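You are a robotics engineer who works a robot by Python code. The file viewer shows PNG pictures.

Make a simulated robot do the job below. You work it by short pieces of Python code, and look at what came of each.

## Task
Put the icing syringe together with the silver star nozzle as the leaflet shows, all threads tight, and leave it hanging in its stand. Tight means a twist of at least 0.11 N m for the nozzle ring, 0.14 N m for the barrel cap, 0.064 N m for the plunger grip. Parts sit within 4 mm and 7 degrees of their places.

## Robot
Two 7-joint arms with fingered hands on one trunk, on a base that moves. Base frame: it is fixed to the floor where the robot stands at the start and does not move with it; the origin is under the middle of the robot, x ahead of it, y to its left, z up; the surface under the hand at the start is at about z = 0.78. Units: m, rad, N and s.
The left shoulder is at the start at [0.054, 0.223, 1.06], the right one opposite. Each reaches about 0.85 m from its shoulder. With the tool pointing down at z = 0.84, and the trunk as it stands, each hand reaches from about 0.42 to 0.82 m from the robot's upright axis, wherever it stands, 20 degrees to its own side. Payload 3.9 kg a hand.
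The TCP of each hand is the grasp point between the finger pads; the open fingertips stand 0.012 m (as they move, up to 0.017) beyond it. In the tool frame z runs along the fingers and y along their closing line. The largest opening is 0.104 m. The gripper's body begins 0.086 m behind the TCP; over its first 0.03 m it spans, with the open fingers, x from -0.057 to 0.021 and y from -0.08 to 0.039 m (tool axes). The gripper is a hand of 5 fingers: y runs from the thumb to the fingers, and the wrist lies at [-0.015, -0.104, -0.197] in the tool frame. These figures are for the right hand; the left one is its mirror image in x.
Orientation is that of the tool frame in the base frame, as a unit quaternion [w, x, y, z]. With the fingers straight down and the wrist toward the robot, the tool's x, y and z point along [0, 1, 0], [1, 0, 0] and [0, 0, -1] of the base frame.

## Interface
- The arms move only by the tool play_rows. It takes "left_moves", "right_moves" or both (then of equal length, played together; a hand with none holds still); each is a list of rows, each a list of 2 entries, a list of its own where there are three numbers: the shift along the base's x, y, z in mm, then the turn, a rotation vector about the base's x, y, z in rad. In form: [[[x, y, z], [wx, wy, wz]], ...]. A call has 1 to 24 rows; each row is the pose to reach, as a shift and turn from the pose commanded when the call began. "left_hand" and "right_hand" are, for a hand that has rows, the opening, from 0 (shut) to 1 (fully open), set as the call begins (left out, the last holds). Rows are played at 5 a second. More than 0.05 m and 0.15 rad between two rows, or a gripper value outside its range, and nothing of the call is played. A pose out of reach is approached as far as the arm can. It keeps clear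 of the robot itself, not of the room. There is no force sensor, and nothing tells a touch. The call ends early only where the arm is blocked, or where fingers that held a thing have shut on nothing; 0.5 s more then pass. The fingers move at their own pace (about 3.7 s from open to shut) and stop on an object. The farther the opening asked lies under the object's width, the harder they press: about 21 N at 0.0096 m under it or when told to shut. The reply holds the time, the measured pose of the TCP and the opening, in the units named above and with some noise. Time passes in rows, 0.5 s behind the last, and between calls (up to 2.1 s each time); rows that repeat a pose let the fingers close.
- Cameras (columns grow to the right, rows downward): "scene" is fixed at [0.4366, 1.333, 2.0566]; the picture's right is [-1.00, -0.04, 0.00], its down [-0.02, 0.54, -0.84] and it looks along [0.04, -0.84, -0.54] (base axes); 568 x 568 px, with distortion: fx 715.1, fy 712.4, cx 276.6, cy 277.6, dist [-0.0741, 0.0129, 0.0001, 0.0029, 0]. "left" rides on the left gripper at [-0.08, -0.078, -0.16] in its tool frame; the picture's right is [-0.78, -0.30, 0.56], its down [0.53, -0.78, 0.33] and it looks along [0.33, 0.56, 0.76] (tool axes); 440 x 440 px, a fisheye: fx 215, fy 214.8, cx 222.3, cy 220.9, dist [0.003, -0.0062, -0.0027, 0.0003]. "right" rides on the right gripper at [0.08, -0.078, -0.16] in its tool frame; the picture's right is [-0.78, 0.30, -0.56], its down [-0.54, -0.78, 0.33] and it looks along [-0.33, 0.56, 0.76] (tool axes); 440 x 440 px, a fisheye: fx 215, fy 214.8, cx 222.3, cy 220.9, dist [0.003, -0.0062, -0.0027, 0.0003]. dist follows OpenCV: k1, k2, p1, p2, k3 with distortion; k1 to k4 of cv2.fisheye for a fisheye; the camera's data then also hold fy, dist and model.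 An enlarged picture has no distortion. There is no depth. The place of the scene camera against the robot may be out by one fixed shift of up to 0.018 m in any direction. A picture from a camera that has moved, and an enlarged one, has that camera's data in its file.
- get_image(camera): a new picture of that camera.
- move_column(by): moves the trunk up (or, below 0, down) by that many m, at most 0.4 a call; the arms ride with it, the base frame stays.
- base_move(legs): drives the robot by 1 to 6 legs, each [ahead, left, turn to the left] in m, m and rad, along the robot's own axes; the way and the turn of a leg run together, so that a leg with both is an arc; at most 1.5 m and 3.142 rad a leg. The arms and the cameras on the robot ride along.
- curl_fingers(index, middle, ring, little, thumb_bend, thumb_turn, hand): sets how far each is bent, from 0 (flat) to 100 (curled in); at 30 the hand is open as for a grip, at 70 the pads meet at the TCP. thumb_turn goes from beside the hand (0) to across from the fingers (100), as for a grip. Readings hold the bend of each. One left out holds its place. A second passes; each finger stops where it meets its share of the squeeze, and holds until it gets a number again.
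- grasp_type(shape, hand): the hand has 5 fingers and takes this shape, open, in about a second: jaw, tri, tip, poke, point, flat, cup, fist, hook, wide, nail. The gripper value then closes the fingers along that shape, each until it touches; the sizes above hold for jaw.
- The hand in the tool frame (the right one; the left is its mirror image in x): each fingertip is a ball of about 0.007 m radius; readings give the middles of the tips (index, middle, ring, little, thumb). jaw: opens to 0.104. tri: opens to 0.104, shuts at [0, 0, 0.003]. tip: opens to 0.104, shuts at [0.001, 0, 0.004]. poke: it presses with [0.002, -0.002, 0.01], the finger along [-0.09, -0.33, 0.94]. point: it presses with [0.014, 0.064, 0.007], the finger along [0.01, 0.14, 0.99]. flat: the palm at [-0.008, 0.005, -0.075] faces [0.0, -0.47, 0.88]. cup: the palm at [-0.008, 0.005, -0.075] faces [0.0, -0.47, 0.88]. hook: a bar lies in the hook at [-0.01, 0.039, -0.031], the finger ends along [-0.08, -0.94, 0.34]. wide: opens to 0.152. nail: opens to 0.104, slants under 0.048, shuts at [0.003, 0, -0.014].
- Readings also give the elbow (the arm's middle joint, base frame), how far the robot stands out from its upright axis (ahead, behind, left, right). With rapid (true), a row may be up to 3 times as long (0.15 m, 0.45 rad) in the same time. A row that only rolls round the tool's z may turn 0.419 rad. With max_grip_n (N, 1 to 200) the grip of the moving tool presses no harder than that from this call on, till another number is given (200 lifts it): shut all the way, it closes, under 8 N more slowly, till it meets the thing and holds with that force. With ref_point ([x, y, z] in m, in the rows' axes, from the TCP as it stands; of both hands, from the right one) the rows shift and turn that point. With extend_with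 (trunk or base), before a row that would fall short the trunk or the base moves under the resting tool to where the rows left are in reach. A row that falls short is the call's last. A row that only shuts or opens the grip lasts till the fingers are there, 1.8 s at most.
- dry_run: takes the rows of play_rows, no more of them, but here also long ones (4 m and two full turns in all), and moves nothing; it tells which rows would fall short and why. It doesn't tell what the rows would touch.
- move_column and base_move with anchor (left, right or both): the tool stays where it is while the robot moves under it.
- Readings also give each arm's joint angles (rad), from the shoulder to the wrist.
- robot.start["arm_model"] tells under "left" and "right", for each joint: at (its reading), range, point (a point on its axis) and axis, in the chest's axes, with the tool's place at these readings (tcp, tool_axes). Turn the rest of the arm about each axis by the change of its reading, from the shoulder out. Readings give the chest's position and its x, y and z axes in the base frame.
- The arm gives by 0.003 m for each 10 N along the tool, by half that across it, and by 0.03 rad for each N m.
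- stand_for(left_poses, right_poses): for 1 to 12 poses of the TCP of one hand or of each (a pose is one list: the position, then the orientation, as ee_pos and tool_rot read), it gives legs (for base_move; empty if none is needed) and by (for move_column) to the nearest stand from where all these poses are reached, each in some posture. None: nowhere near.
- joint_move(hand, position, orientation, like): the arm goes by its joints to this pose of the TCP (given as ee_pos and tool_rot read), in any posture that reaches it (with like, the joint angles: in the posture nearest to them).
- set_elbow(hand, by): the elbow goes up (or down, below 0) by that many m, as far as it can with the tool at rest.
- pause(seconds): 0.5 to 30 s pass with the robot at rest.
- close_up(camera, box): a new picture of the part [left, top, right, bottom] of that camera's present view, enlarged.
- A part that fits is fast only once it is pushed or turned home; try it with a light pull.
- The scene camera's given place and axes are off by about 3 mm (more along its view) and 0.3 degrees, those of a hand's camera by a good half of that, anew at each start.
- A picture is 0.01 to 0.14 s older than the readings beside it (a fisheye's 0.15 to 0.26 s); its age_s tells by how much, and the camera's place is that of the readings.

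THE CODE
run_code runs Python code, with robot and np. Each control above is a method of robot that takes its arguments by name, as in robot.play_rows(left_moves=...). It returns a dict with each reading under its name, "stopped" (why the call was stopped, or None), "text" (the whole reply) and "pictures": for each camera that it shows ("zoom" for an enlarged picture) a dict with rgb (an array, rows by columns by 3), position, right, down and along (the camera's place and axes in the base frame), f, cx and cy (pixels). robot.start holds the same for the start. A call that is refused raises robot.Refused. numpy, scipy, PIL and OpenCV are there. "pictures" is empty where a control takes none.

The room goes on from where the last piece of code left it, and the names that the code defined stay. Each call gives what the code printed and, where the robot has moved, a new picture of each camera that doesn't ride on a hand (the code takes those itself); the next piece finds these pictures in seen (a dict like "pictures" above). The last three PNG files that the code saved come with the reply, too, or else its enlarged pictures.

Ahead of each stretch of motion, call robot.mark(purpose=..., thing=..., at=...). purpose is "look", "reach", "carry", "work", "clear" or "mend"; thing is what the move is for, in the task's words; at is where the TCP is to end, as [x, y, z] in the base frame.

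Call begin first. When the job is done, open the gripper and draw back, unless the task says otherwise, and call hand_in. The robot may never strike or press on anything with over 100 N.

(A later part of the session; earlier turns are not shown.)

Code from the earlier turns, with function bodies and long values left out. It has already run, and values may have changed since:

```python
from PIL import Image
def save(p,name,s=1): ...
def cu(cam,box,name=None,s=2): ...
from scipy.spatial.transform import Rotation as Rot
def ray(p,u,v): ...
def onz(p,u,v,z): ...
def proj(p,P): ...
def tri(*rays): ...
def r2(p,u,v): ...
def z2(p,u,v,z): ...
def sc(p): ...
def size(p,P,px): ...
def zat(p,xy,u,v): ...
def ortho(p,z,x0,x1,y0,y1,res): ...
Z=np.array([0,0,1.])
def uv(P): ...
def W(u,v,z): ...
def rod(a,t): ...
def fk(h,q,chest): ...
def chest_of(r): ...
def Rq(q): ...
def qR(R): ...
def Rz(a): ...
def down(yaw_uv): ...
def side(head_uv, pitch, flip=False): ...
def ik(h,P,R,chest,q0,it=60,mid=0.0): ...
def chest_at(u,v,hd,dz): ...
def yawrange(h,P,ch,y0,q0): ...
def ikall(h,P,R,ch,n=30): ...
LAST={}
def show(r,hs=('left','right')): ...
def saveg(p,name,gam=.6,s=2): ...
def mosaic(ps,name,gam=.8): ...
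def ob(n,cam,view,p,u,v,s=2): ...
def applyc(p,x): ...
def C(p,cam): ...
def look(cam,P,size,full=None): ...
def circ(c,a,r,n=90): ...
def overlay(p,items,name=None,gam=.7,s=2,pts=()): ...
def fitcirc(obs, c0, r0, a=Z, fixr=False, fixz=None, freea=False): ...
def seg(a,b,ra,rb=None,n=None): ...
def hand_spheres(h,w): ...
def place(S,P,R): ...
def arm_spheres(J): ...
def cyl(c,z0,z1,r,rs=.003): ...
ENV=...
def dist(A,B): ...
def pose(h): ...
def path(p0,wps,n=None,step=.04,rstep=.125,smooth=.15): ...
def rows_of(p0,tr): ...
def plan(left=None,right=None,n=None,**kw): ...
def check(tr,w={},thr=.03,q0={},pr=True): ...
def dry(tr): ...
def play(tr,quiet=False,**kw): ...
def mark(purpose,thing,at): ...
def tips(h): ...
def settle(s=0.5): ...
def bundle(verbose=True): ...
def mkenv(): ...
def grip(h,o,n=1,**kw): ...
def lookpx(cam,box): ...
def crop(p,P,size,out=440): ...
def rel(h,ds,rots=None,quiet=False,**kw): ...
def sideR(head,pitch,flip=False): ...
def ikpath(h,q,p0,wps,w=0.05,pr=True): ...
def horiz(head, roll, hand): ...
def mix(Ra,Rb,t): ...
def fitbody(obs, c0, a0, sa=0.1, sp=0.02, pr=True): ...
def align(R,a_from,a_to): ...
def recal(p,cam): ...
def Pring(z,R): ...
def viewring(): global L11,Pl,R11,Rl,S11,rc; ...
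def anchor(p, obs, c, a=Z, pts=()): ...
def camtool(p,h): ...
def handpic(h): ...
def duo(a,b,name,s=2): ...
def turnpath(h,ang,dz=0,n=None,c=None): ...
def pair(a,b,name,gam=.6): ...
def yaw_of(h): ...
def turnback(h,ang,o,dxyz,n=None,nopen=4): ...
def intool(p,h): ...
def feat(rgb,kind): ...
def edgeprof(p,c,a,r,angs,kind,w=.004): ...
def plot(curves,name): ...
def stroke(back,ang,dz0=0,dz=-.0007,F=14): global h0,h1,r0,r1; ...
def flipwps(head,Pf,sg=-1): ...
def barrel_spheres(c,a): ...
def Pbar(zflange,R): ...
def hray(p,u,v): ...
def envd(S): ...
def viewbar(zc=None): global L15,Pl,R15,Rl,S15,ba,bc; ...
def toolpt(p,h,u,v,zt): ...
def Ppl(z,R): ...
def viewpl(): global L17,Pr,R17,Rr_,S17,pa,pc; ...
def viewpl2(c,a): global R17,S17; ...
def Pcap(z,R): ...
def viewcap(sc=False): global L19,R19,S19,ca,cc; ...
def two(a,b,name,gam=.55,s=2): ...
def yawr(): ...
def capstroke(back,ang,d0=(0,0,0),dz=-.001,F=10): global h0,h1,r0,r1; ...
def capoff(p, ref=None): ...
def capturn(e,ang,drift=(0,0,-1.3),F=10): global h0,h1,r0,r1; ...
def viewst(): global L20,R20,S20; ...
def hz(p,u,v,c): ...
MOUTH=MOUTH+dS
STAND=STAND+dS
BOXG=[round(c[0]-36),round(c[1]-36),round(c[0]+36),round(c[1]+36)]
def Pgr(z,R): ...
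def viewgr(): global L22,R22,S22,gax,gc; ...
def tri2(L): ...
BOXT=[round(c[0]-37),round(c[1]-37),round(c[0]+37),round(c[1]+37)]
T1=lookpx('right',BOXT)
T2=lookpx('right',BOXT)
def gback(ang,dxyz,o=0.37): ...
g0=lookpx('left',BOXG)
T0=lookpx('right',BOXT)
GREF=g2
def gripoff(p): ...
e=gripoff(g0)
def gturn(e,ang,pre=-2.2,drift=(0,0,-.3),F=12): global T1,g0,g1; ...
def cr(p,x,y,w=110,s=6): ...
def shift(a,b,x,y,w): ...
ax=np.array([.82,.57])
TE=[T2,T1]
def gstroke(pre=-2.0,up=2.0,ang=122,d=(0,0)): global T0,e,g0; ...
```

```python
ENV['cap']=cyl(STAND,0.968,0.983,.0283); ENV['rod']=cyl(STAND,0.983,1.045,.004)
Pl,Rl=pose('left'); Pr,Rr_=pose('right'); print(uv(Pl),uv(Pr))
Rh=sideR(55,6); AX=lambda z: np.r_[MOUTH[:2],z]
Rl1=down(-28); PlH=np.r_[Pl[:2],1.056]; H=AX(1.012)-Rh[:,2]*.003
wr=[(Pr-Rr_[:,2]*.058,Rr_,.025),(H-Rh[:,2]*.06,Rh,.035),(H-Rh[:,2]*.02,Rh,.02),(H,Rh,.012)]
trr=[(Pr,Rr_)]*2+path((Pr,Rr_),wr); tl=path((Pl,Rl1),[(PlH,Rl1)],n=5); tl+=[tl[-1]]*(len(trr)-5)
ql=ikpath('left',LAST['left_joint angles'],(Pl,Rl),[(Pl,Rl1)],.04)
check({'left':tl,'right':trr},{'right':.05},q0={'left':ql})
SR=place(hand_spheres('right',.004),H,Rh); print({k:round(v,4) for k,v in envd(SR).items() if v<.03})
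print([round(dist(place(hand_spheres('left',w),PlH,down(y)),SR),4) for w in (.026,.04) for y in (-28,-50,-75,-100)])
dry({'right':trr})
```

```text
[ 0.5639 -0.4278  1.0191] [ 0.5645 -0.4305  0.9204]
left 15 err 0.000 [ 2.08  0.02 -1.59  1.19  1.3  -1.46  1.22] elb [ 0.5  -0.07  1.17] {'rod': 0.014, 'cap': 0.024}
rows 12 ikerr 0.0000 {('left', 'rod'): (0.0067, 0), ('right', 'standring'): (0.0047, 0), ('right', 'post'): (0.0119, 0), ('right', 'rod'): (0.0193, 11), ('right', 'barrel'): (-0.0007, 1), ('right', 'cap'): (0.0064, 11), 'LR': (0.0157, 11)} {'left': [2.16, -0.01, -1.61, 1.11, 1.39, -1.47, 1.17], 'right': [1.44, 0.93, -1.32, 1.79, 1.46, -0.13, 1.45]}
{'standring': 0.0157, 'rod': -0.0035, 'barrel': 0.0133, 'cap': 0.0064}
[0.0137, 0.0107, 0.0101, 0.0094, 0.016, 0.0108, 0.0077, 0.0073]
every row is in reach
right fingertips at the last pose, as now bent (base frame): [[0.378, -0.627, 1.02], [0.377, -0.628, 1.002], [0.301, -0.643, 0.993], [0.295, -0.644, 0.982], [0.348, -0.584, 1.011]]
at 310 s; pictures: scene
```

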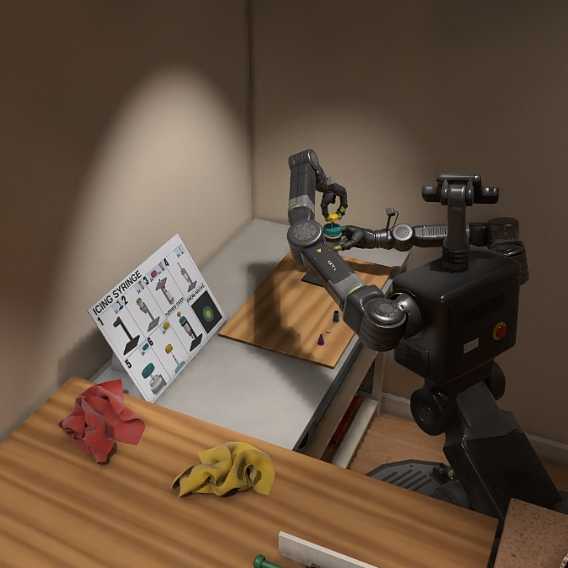

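```python
gback(80,(0,0,2.0)); g0=lookpx('left',BOXG); e=gripoff(g0); T0=lookpx('right',BOXT)
assert np.linalg.norm(e)<4
e=e*.6
mark('work','plunger',PlH)
rel('left',[(e[0],e[1],0)]*5+[(e[0],e[1],z) for z in (3,10,19,28,34,36)],left_hand=0,max_grip_n=14); settle(); print(np.array(LAST['left_fingertips'])[[0,1,4]].tolist())
def viewrod():
    global R23,S23,L23
    m=AX(1.018); it=[(MOUTH,Z,[(.0045,.0283),(.034,.0041)])]
    R23=look('right',m,.11); overlay(R23,it,'a.png',gam=.55); S23=look('scene',m-Z*.01,.15); overlay(S23,it,'b.png',gam=.55,s=1.6); L23=look('left',m,.1); overlay(L23,it,'c.png',gam=.55)
viewrod()
```

```text
t 312.6 stopped None
left uv [ 0.5641 -0.4283  1.0219] z [-0.     0.007 -1.   ] y [ 0.76  -0.65  -0.005] w 0.0387 q [2.108, 0.075, -1.637, 1.227, 1.405, -1.314, 1.019] elb [ 0.506 -0.046  1.186] bend [55.0, 55.0, 95.0, 96.0, 54.0, 100.0]
 err mm [ 0.2 -0.5  0.8] mrad [ 7.  0. 12.]
px [-15.5   3.3  -5.1] res [3.9] uv mm [1.2 0.7 0. ]
t 316.1 stopped None
left uv [ 0.5636 -0.4268  1.0578] z [ 0.    0.01 -1.  ] y [ 0.758 -0.652 -0.006] w 0.0212 q [2.149, 0.056, -1.59, 1.155, 1.44, -1.367, 0.951] elb [ 0.503 -0.052  1.2  ] bend [61.0, 62.0, 100.0, 100.0, 61.0, 100.0]
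[[-0.0089, 0.0177, 0.0036], [0.0092, 0.0178, 0.0041], [0.0013, -0.0198, 0.0029]]
at 317 s; pictures: scene, a.png, b.png, c.png
```

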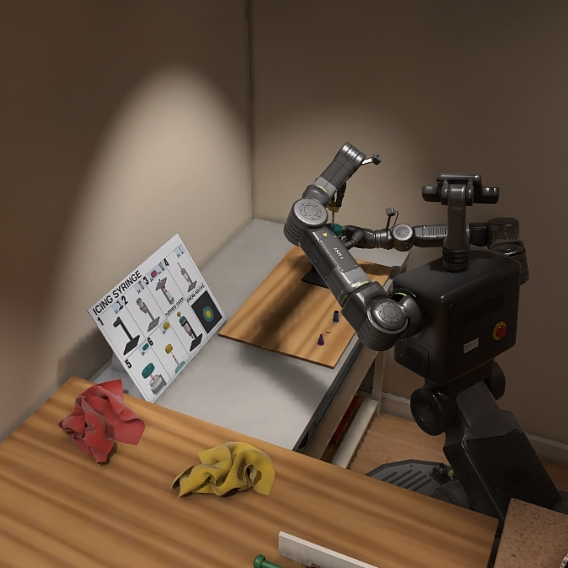

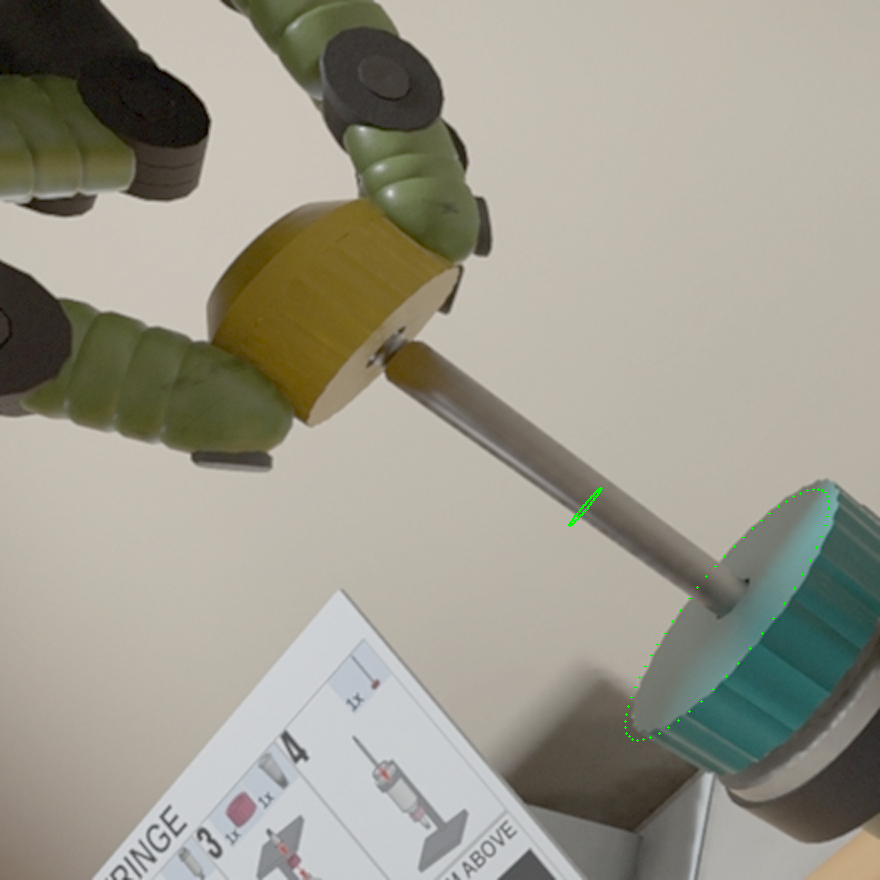

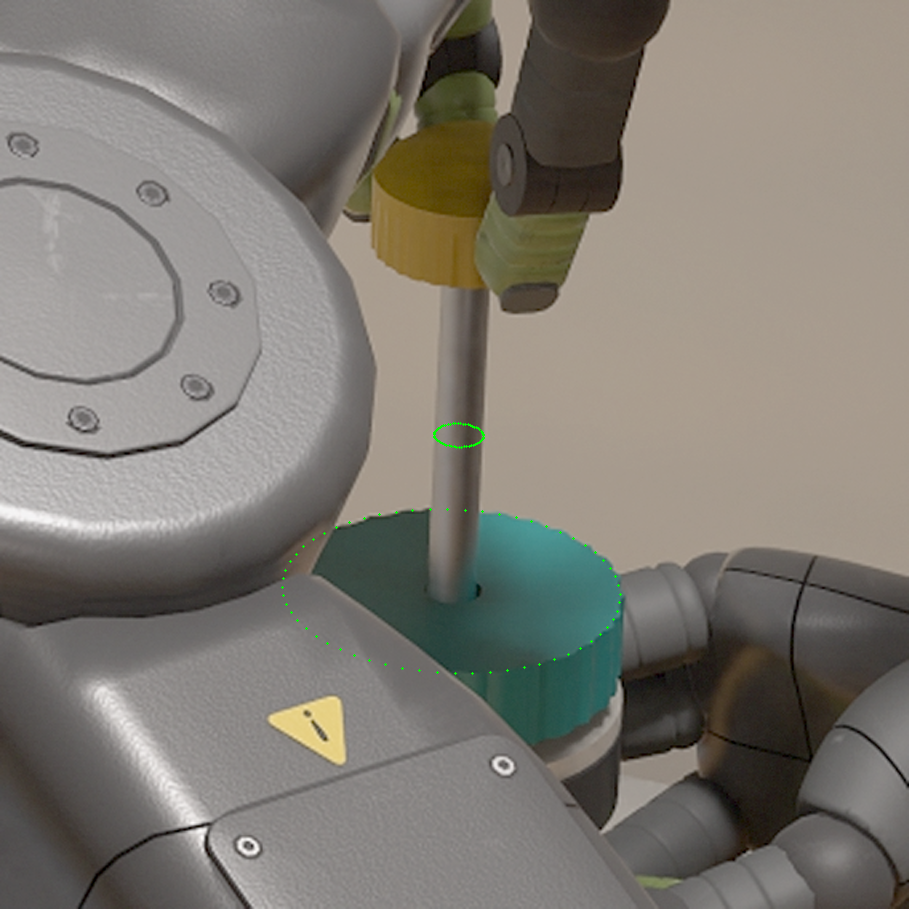

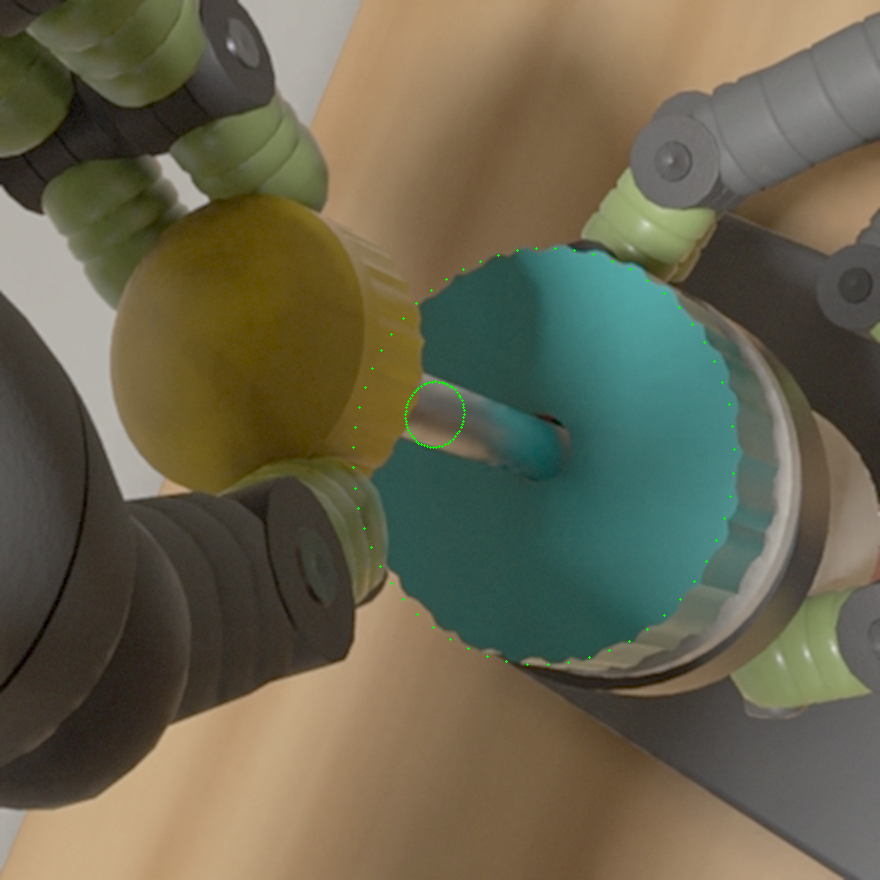

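```python
Pr,Rr_=pose('right'); H=AX(1.012)-Rh[:,2]*.003+W(.0015,0,0)
wr=[(Pr-Rr_[:,2]*.05,Rr_,.025),(H-Rh[:,2]*.052,Rh,.035),(H-Rh[:,2]*.02,Rh,.016),(H,Rh,.009)]
trr=[(Pr,Rr_)]*3+path((Pr,Rr_),wr); check({'right':trr},{'right':.054}); k=len(trr)-6
mark('reach','plunger',H)
rows=rows_of((Pr,Rr_),trr[:k]); r=robot.play_rows(right_moves=rows,right_hand=0.52); assert not r['stopped'],r['text']
r=robot.play_rows(right_moves=rows_of(trr[k-1],trr[k:]),right_hand=0.2); show(r,('right',)); settle(); print(LAST['right_fingertips'])
viewrod(); overlay(intool(R23,'right'),[(np.array([0,0,.003]),pose('right')[1].T@Z,[(0,.0041),(.015,.0041),(-.015,.0041),(-.029,.0283)])],'a.png',gam=.55,pts=list(np.array(LAST['right_fingertips'])[[0,1,4]]))
```

```text
rows 14 ikerr 0.0000 {('right', 'standring'): (0.0056, 2), ('right', 'post'): (0.0124, 2), ('right', 'rod'): (0.02, 13), ('right', 'barrel'): (0.0012, 2), ('right', 'cap'): (0.0059, 13), 'LR': (0.0186, 13)} {'right': [1.41, 0.93, -1.29, 1.78, 1.49, -0.15, 1.42]}
t 321.4 stopped None
right uv [ 0.5643 -0.43    1.0106] z [ 0.573  0.813 -0.102] y [ 0.817 -0.576  0.001] w 0.0219 q [1.667, 0.939, -1.635, 1.791, 2.34, 0.026, 0.681] elb [ 0.072 -0.607  1.05 ] bend [62.0, 62.0, 95.0, 96.0, 61.0, 100.0]
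[[0.0091, 0.0167, 0.004], [-0.0086, 0.0182, 0.0047], [-0.0251, -0.0083, -0.0551], [-0.036, -0.0089, -0.0617], [-0.0002, -0.0182, 0.0029]]
at 322 s; pictures: scene, b.png, c.png, a.png
```

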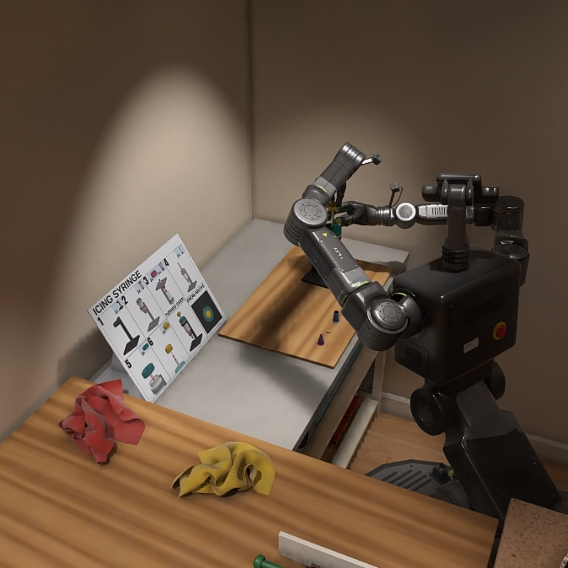

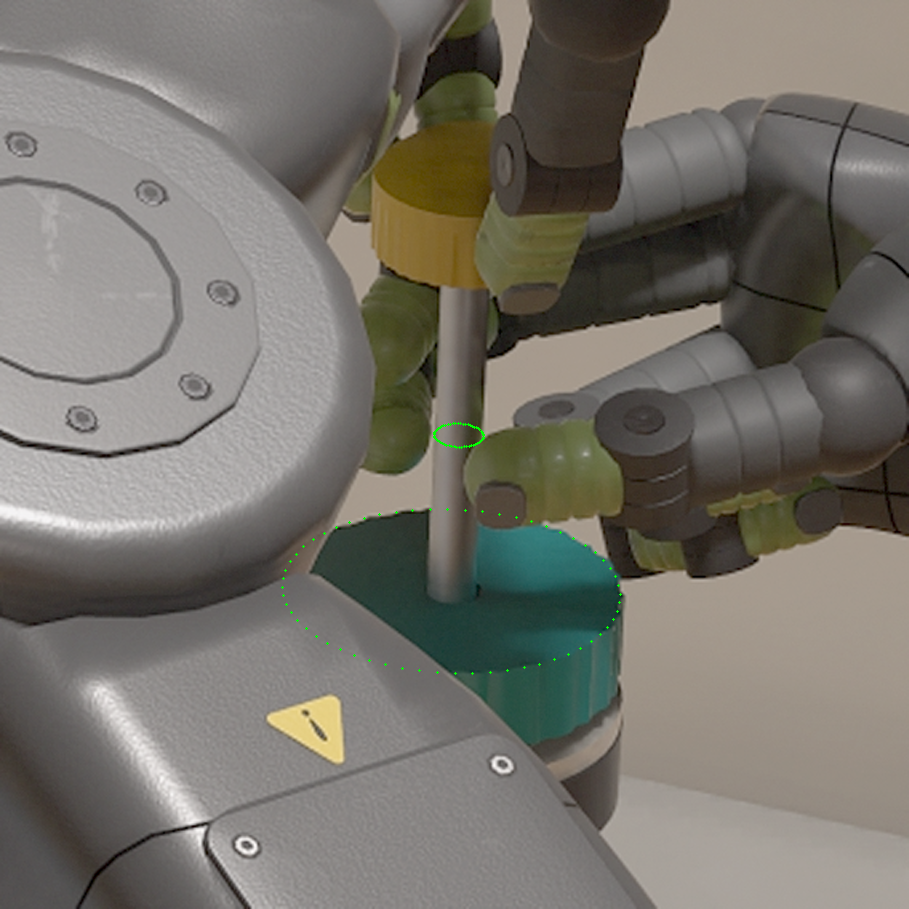

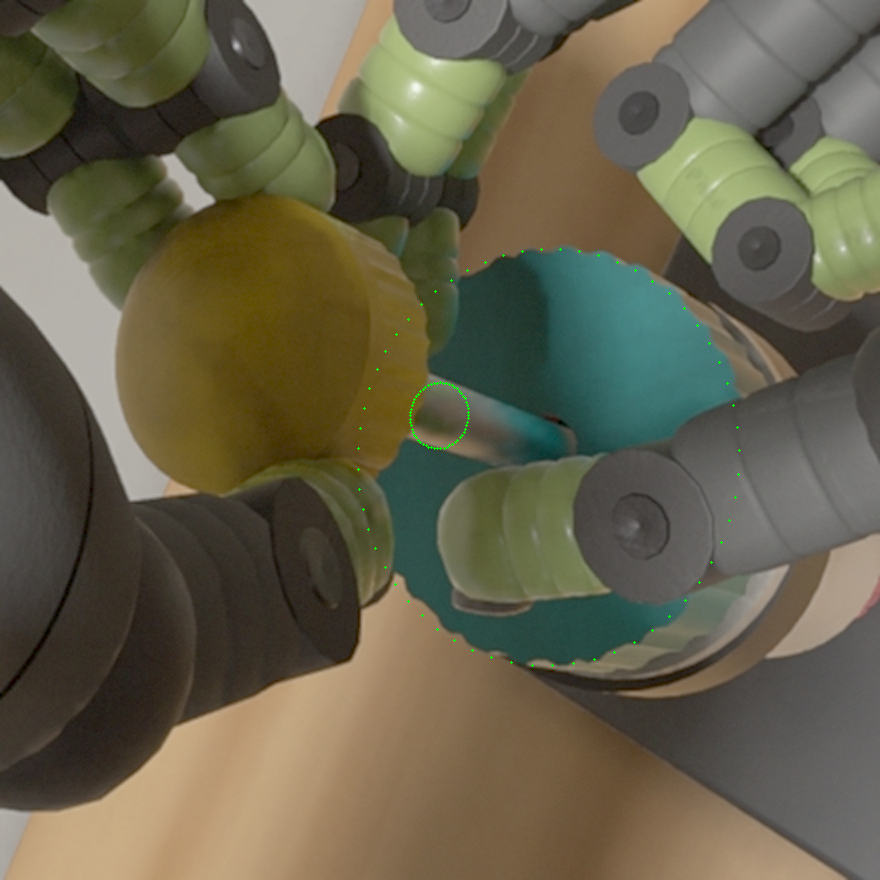

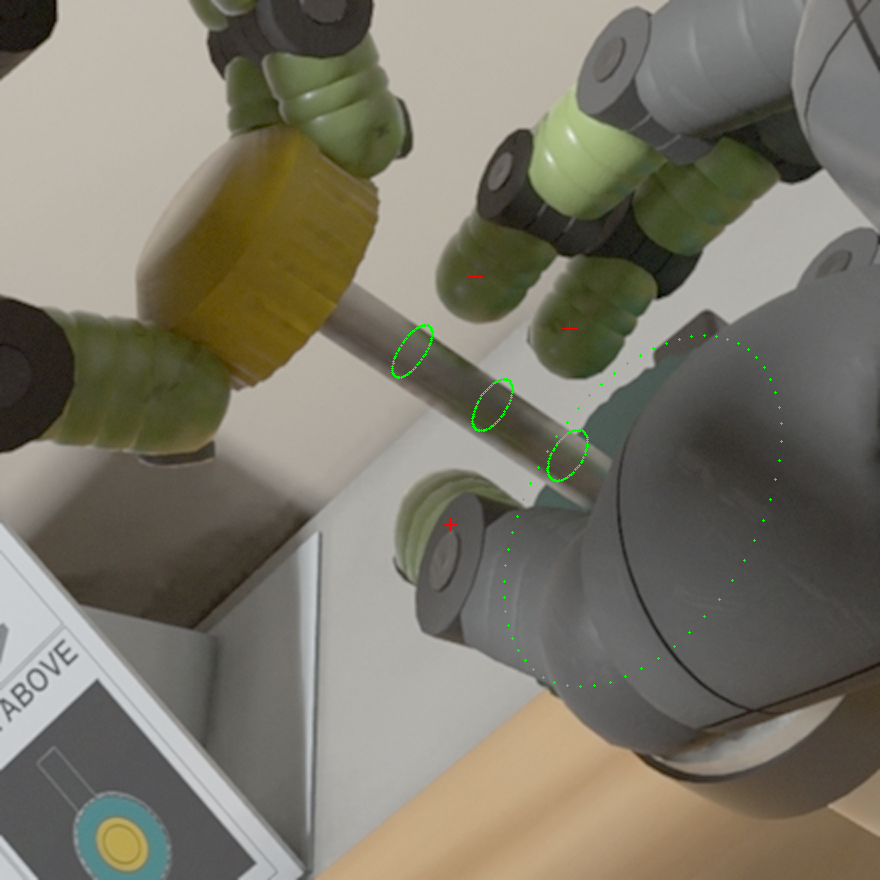

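```python
rel('right',[(-2,-.1,.5)]*5,right_hand=0,max_grip_n=25); settle(); print(np.array(LAST['right_fingertips'])[[0,1,4]].tolist(),np.array(LAST['left_fingertips'])[[0,1,4]].tolist()); show(LAST,('left',))
viewrod(); overlay(intool(R23,'right'),[(np.array([0,0,.003]),pose('right')[1].T@Z,[(0,.0041),(.015,.0041),(-.015,.0041)])],'a.png',gam=.55,pts=list(np.array(LAST['right_fingertips'])[[0,1,4]]))
```

```text
t 323.4 stopped None
right uv [ 0.5628 -0.4304  1.0107] z [ 0.573  0.813 -0.102] y [ 0.817 -0.576  0.001] w 0.003 q [1.672, 0.944, -1.641, 1.796, 2.342, 0.028, 0.682] elb [ 0.068 -0.61   1.054] bend [69.0, 70.0, 97.0, 99.0, 67.0, 100.0]
[[0.0074, 0.0072, 0.0054], [-0.0074, 0.0066, 0.0029], [0.0002, -0.0101, 0.0024]] [[-0.0089, 0.0177, 0.0036], [0.009, 0.0163, 0.0042], [0.0013, -0.0198, 0.0029]]
t 323.9 stopped None
left uv [ 0.5637 -0.4267  1.0575] z [-0.001  0.012 -1.   ] y [ 0.758 -0.652 -0.008] w 0.0213 q [2.149, 0.056, -1.59, 1.155, 1.44, -1.367, 0.953] elb [ 0.504 -0.049  1.198] bend [62.0, 62.0, 100.0, 100.0, 61.0, 100.0]
at 324 s; pictures: scene, b.png, c.png, a.png
```

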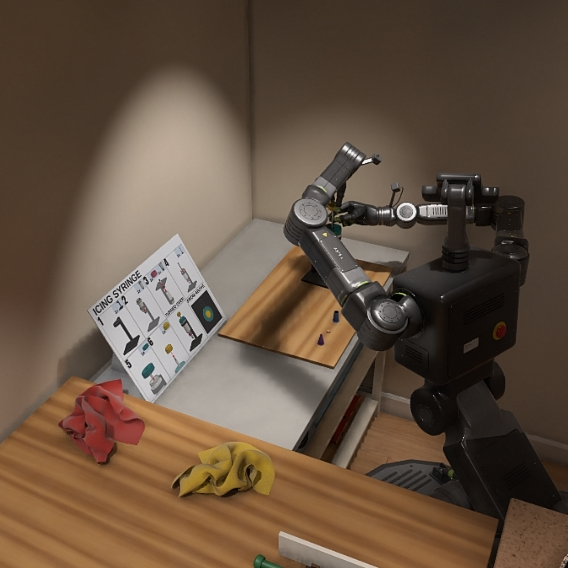

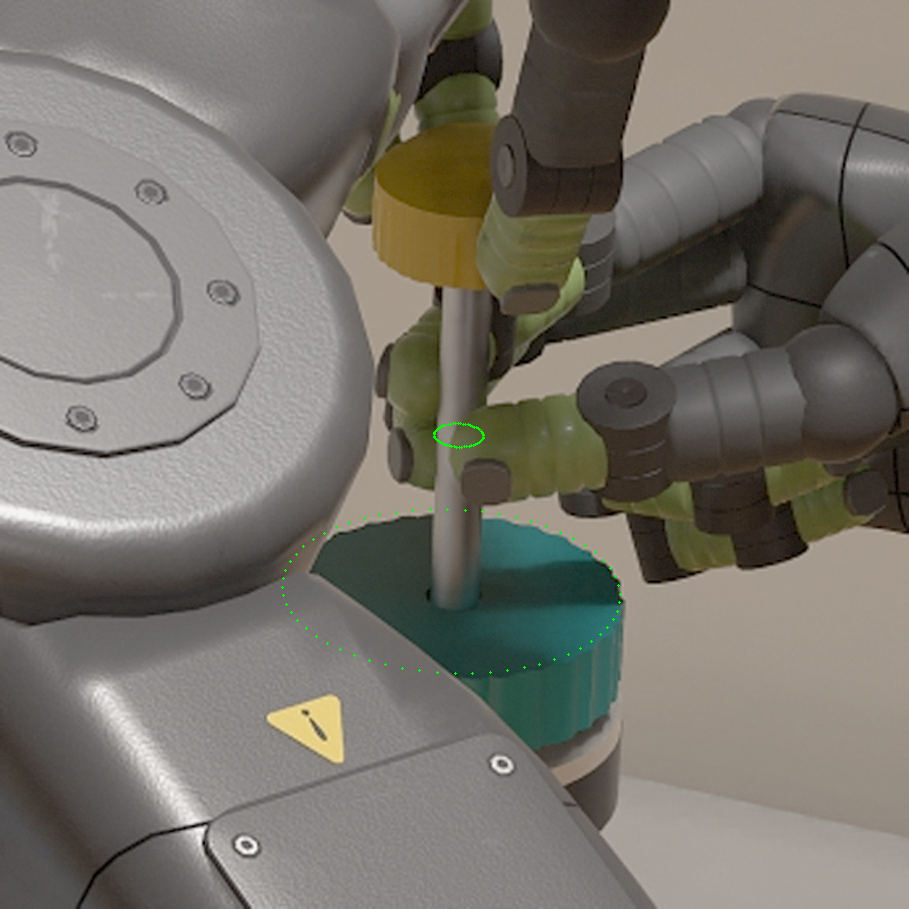

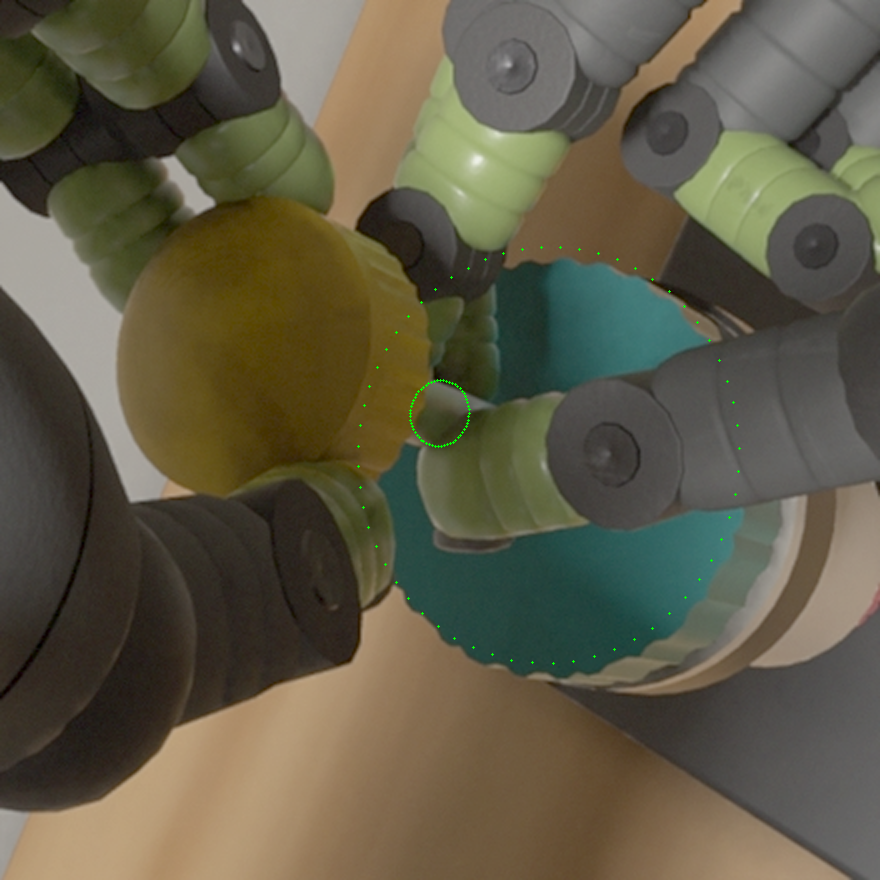

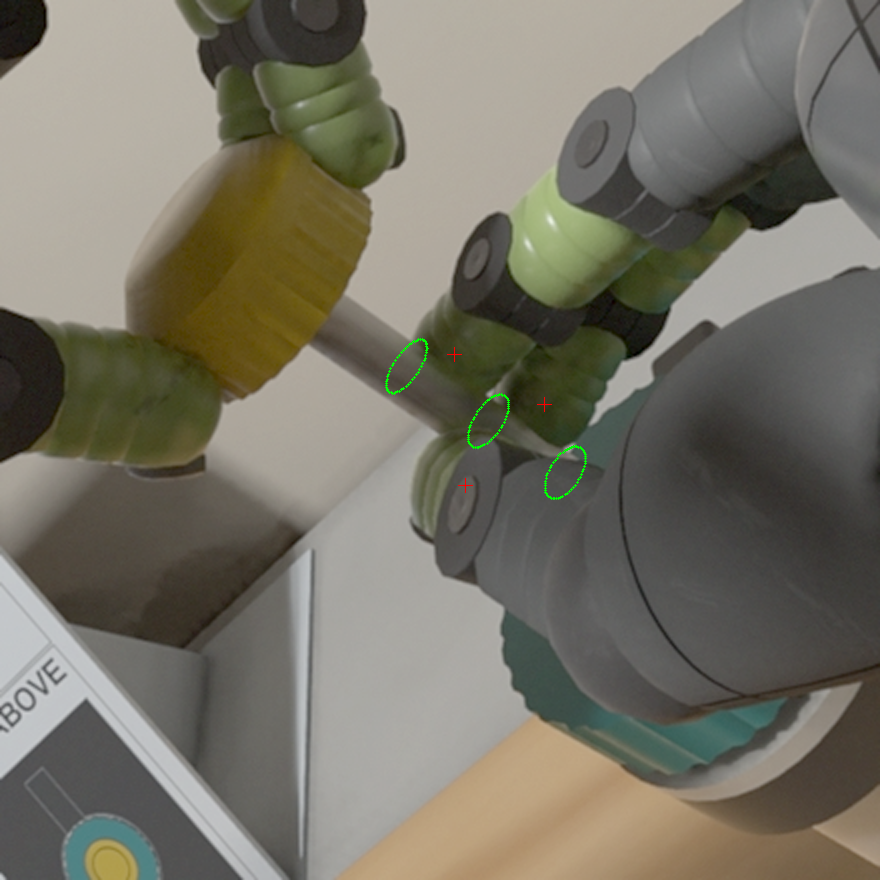

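```python
f=robot.get_image(camera='right')['pictures']['right']; c=proj(C(f,'right'),AX(1.03))[0]; BOXH=[round(c[0]-40),round(c[1]-40),round(c[0]+40),round(c[1]+40)]
c=proj(C(f,'right'),W(.80,-.03,.88))[0]; BOXB=[round(c[0]-37),round(c[1]-37),round(c[0]+37),round(c[1]+37)]; print(BOXB)
def snap():
    return dict(g=lookpx('left',BOXG),h=lookpx('right',BOXH),b=lookpx('right',BOXB),yr=yawr(),yl=yaw_of('left'),tl=np.array(LAST['left_fingertips'])[[0,1,4]],tr=np.array(LAST['right_fingertips'])[[0,1,4]],pl=pose('left'),pr=pose('right'))
def cmp(a,b):
    print('right heading',a['yr'],b['yr'],'left yaw %.2f %.2f'%(a['yl'],b['yl'])); print(a['tl'].tolist(),b['tl'].tolist()); print(a['tr'].tolist(),b['tr'].tolist())
    print('right rot mrad',(uv(Rot.from_matrix(b['pr'][1]@a['pr'][1].T).as_rotvec())*1e3).round(1),'shift',(uv(b['pr'][0]-a['pr'][0])*1e3).round(1))
    d,m=shift(a['b'],b['b'],440,440,200); r0_,r1_=r2(a['b'],440,440)[1],r2(a['b'],440+d[0],440+d[1])[1]; print('background px',d,m,'azimuth mrad %.1f'%(1e3*(np.arctan2(r1_[1],r1_[0])-np.arctan2(r0_[1],r0_[0]))))
    two(a['g'],b['g'],'a.png',s=1.8); two(a['h'],b['h'],'b.png',s=1.8); duo(a['g'],b['g'],'c.png')
N0=snap(); mark('work','plunger grip',pose('left')[0])
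play(turnpath('left',-30,dz=0,n=6)); settle(); N1=snap(); cmp(N0,N1)
```

```text
[111, 276, 185, 350]
t 325.6 stopped None
left uv [ 0.5633 -0.4272  1.0578] z [ 0.005  0.008 -1.   ] y [ 0.326 -0.945 -0.006] w 0.021 q [2.051, 0.133, -1.457, 1.127, 1.59, -1.239, 0.337] elb [ 0.523 -0.033  1.17 ] bend [61.0, 62.0, 100.0, 100.0, 61.0, 100.0]
 err mm [-0.4 -0.5  0.3] mrad [-2. -0. -5.]
right heading 54.81 54.73 left yaw -40.70 -71.09
[[-0.0089, 0.0177, 0.0036], [0.009, 0.0163, 0.0042], [0.0013, -0.0198, 0.0029]] [[-0.0105, 0.0169, 0.0049], [0.0084, 0.0172, 0.0046], [0.0013, -0.0198, 0.0029]]
[[0.0074, 0.0072, 0.0054], [-0.0074, 0.0066, 0.0029], [0.0002, -0.0101, 0.0024]] [[0.0069, 0.0067, 0.005], [-0.0087, 0.007, 0.0027], [0.0002, -0.0101, 0.0024]]
right rot mrad [-1.2 -0.9 -1.3] shift [-0.2 -0.1  0.3]
background px [0.25 0.  ] 1.0 azimuth mrad -0.0
at 326 s; pictures: scene, a.png, b.png, c.png
```

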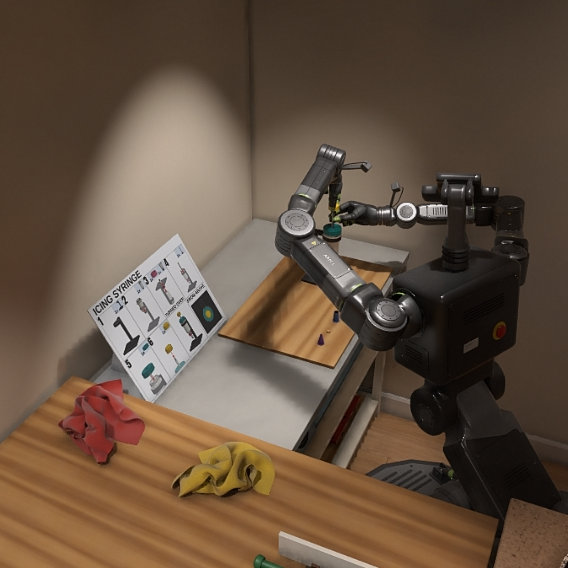

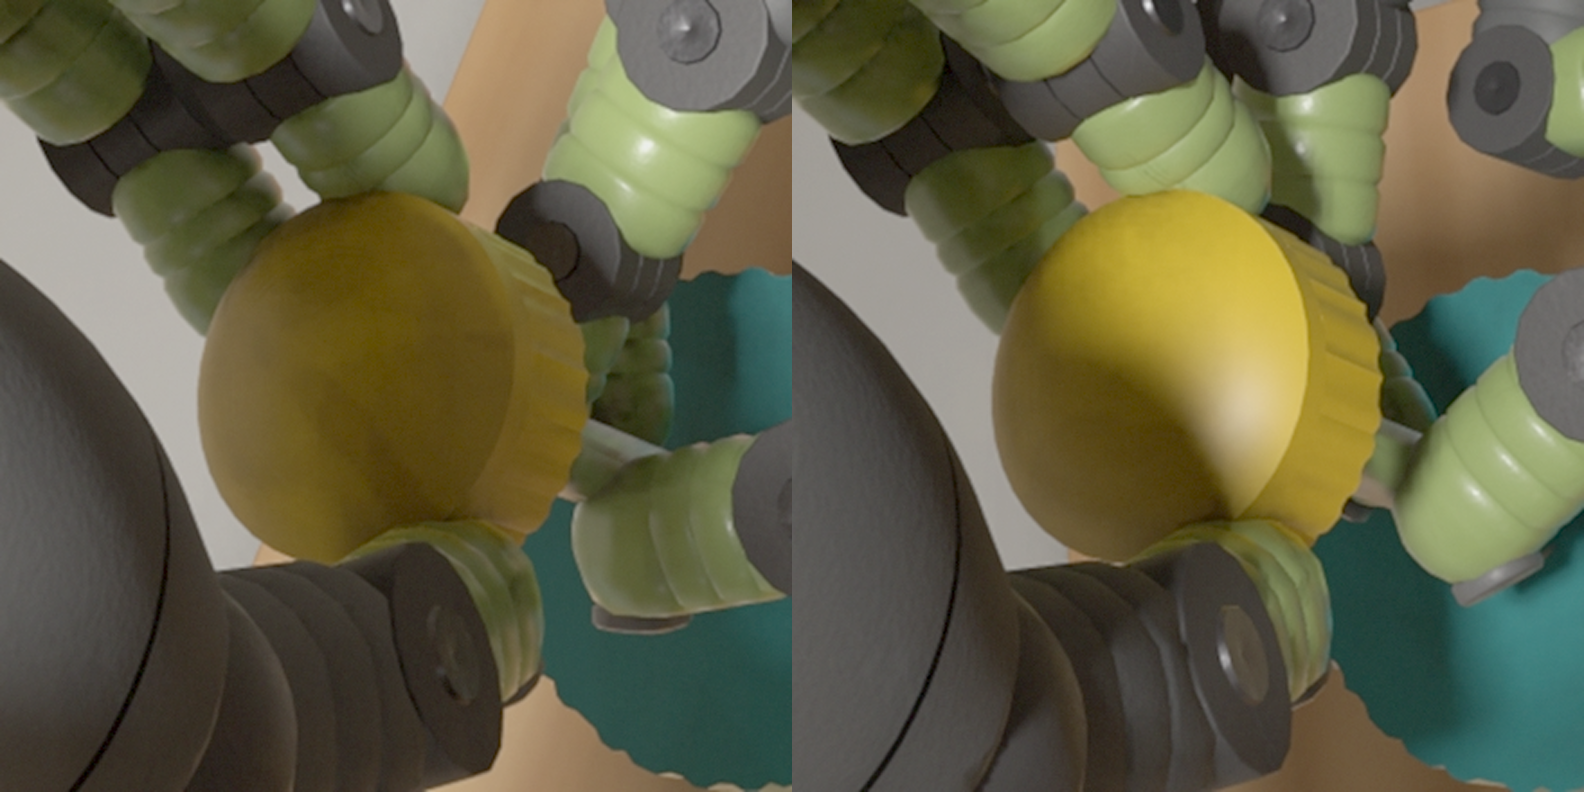

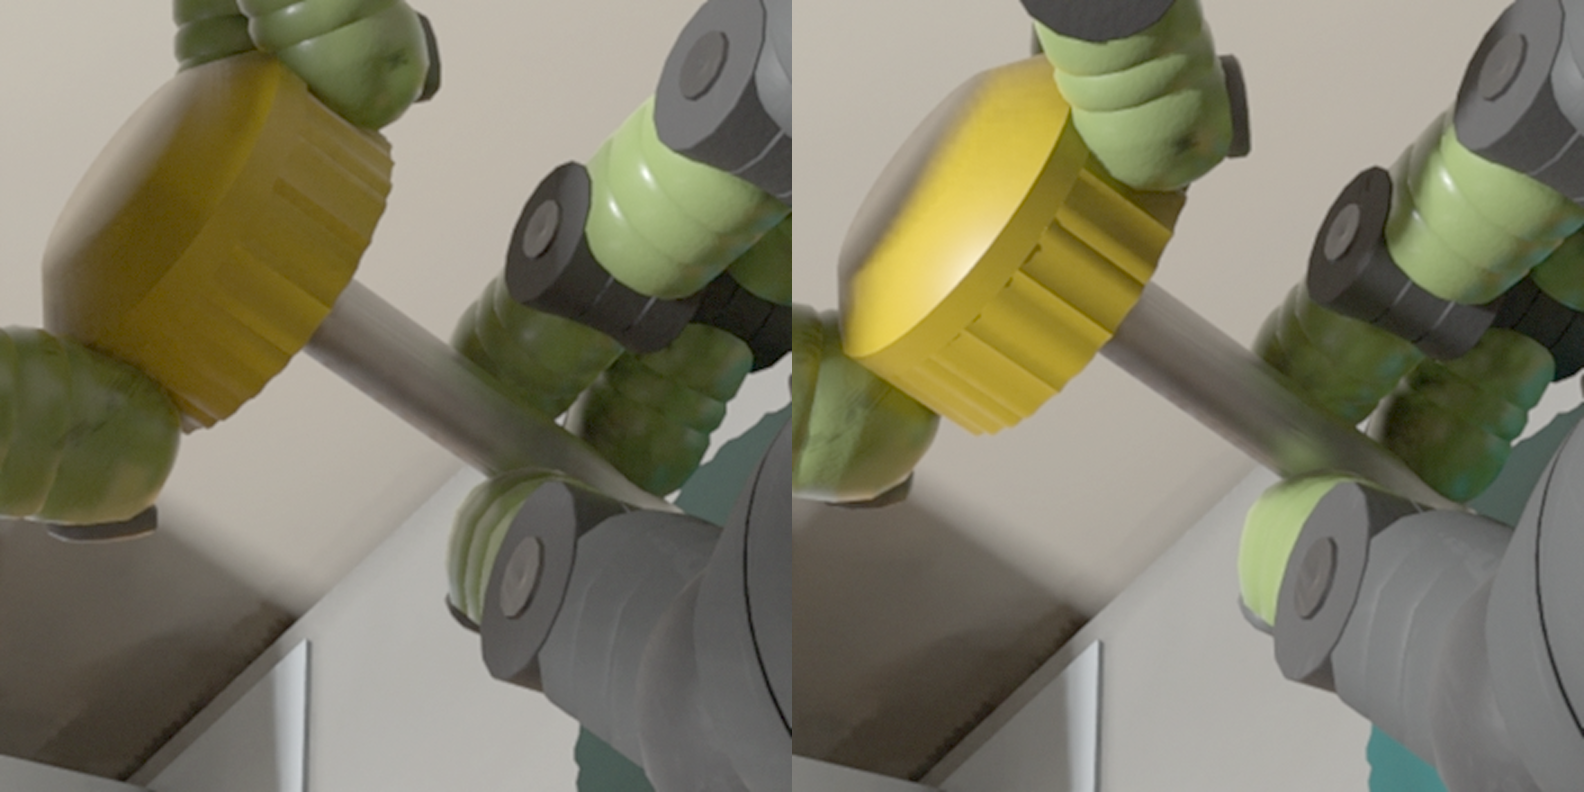

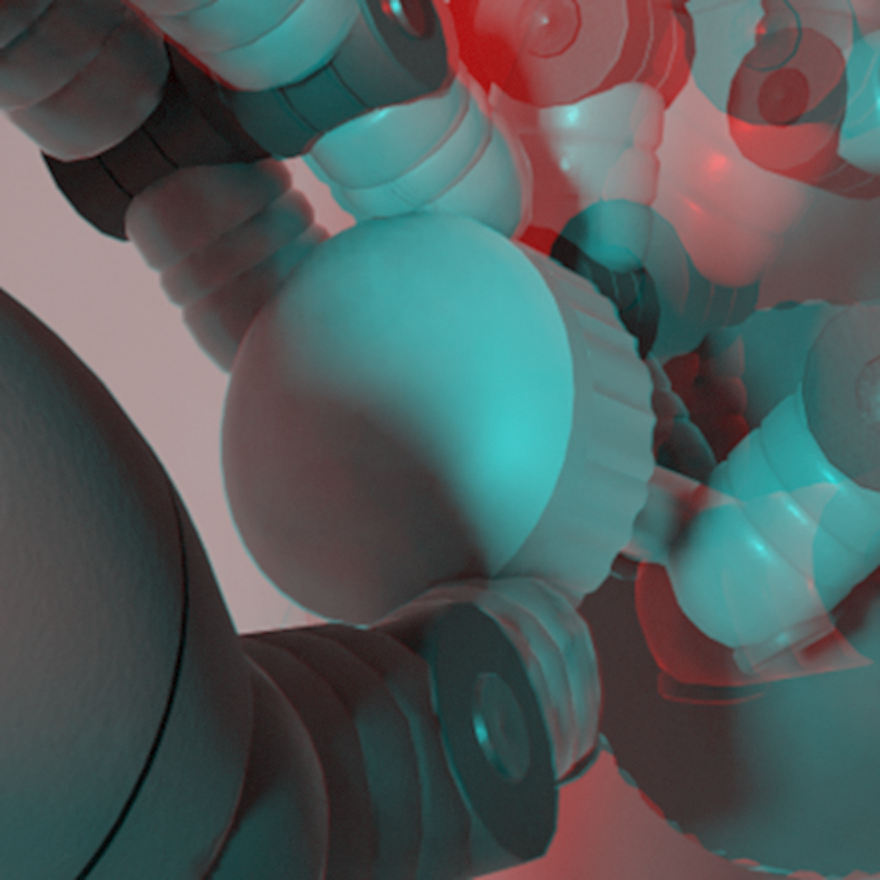

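```python
tr=turnpath('left',-38,dz=-.0001,n=5); check(tr); dry(tr)
play(tr); settle(); N2=snap(); cmp(N1,N2)
```

```text
rows 5 ikerr 0.0000 {('left', 'rod'): (0.009, 4), 'LR': (0.0124, 4)} {'left': [1.95, 0.01, -1.25, 0.76, 1.84, -1.42, -0.57]}
every row is in reach
left fingertips at the last pose, as now bent (base frame): [[0.344, -0.615, 1.051], [0.358, -0.628, 1.052], [0.384, -0.621, 1.123], [0.394, -0.628, 1.127], [0.377, -0.594, 1.054]]
t 327.7 stopped None
left uv [ 0.5653 -0.4268  1.0569] z [ 0.008  0.    -1.   ] y [-0.325 -0.946 -0.003] w 0.0207 q [1.96, 0.033, -1.269, 0.778, 1.866, -1.405, -0.565] elb [ 0.518 -0.063  1.143] bend [61.0, 62.0, 100.0, 100.0, 61.0, 100.0]
 err mm [ 1.8  0.7 -0.4] mrad [-1.  1.  2.]
right heading 54.73 54.82 left yaw -71.09 -108.86
[[-0.0105, 0.0169, 0.0049], [0.0084, 0.0172, 0.0046], [0.0013, -0.0198, 0.0029]] [[-0.0091, 0.0179, 0.0045], [0.0086, 0.0174, 0.0036], [-0.0002, -0.0195, 0.0038]]
[[0.0069, 0.0067, 0.005], [-0.0087, 0.007, 0.0027], [0.0002, -0.0101, 0.0024]] [[0.0108, 0.0078, 0.0048], [-0.0086, 0.0069, 0.0029], [0.0004, -0.0091, 0.0019]]
right rot mrad [-0.6  3.1  1.2] shift [-1.  -0.5 -0.7]
background px [-2.25 -5.75] 1.0 azimuth mrad -1.9
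at 328 s; pictures: scene, a.png, b.png, c.png
```

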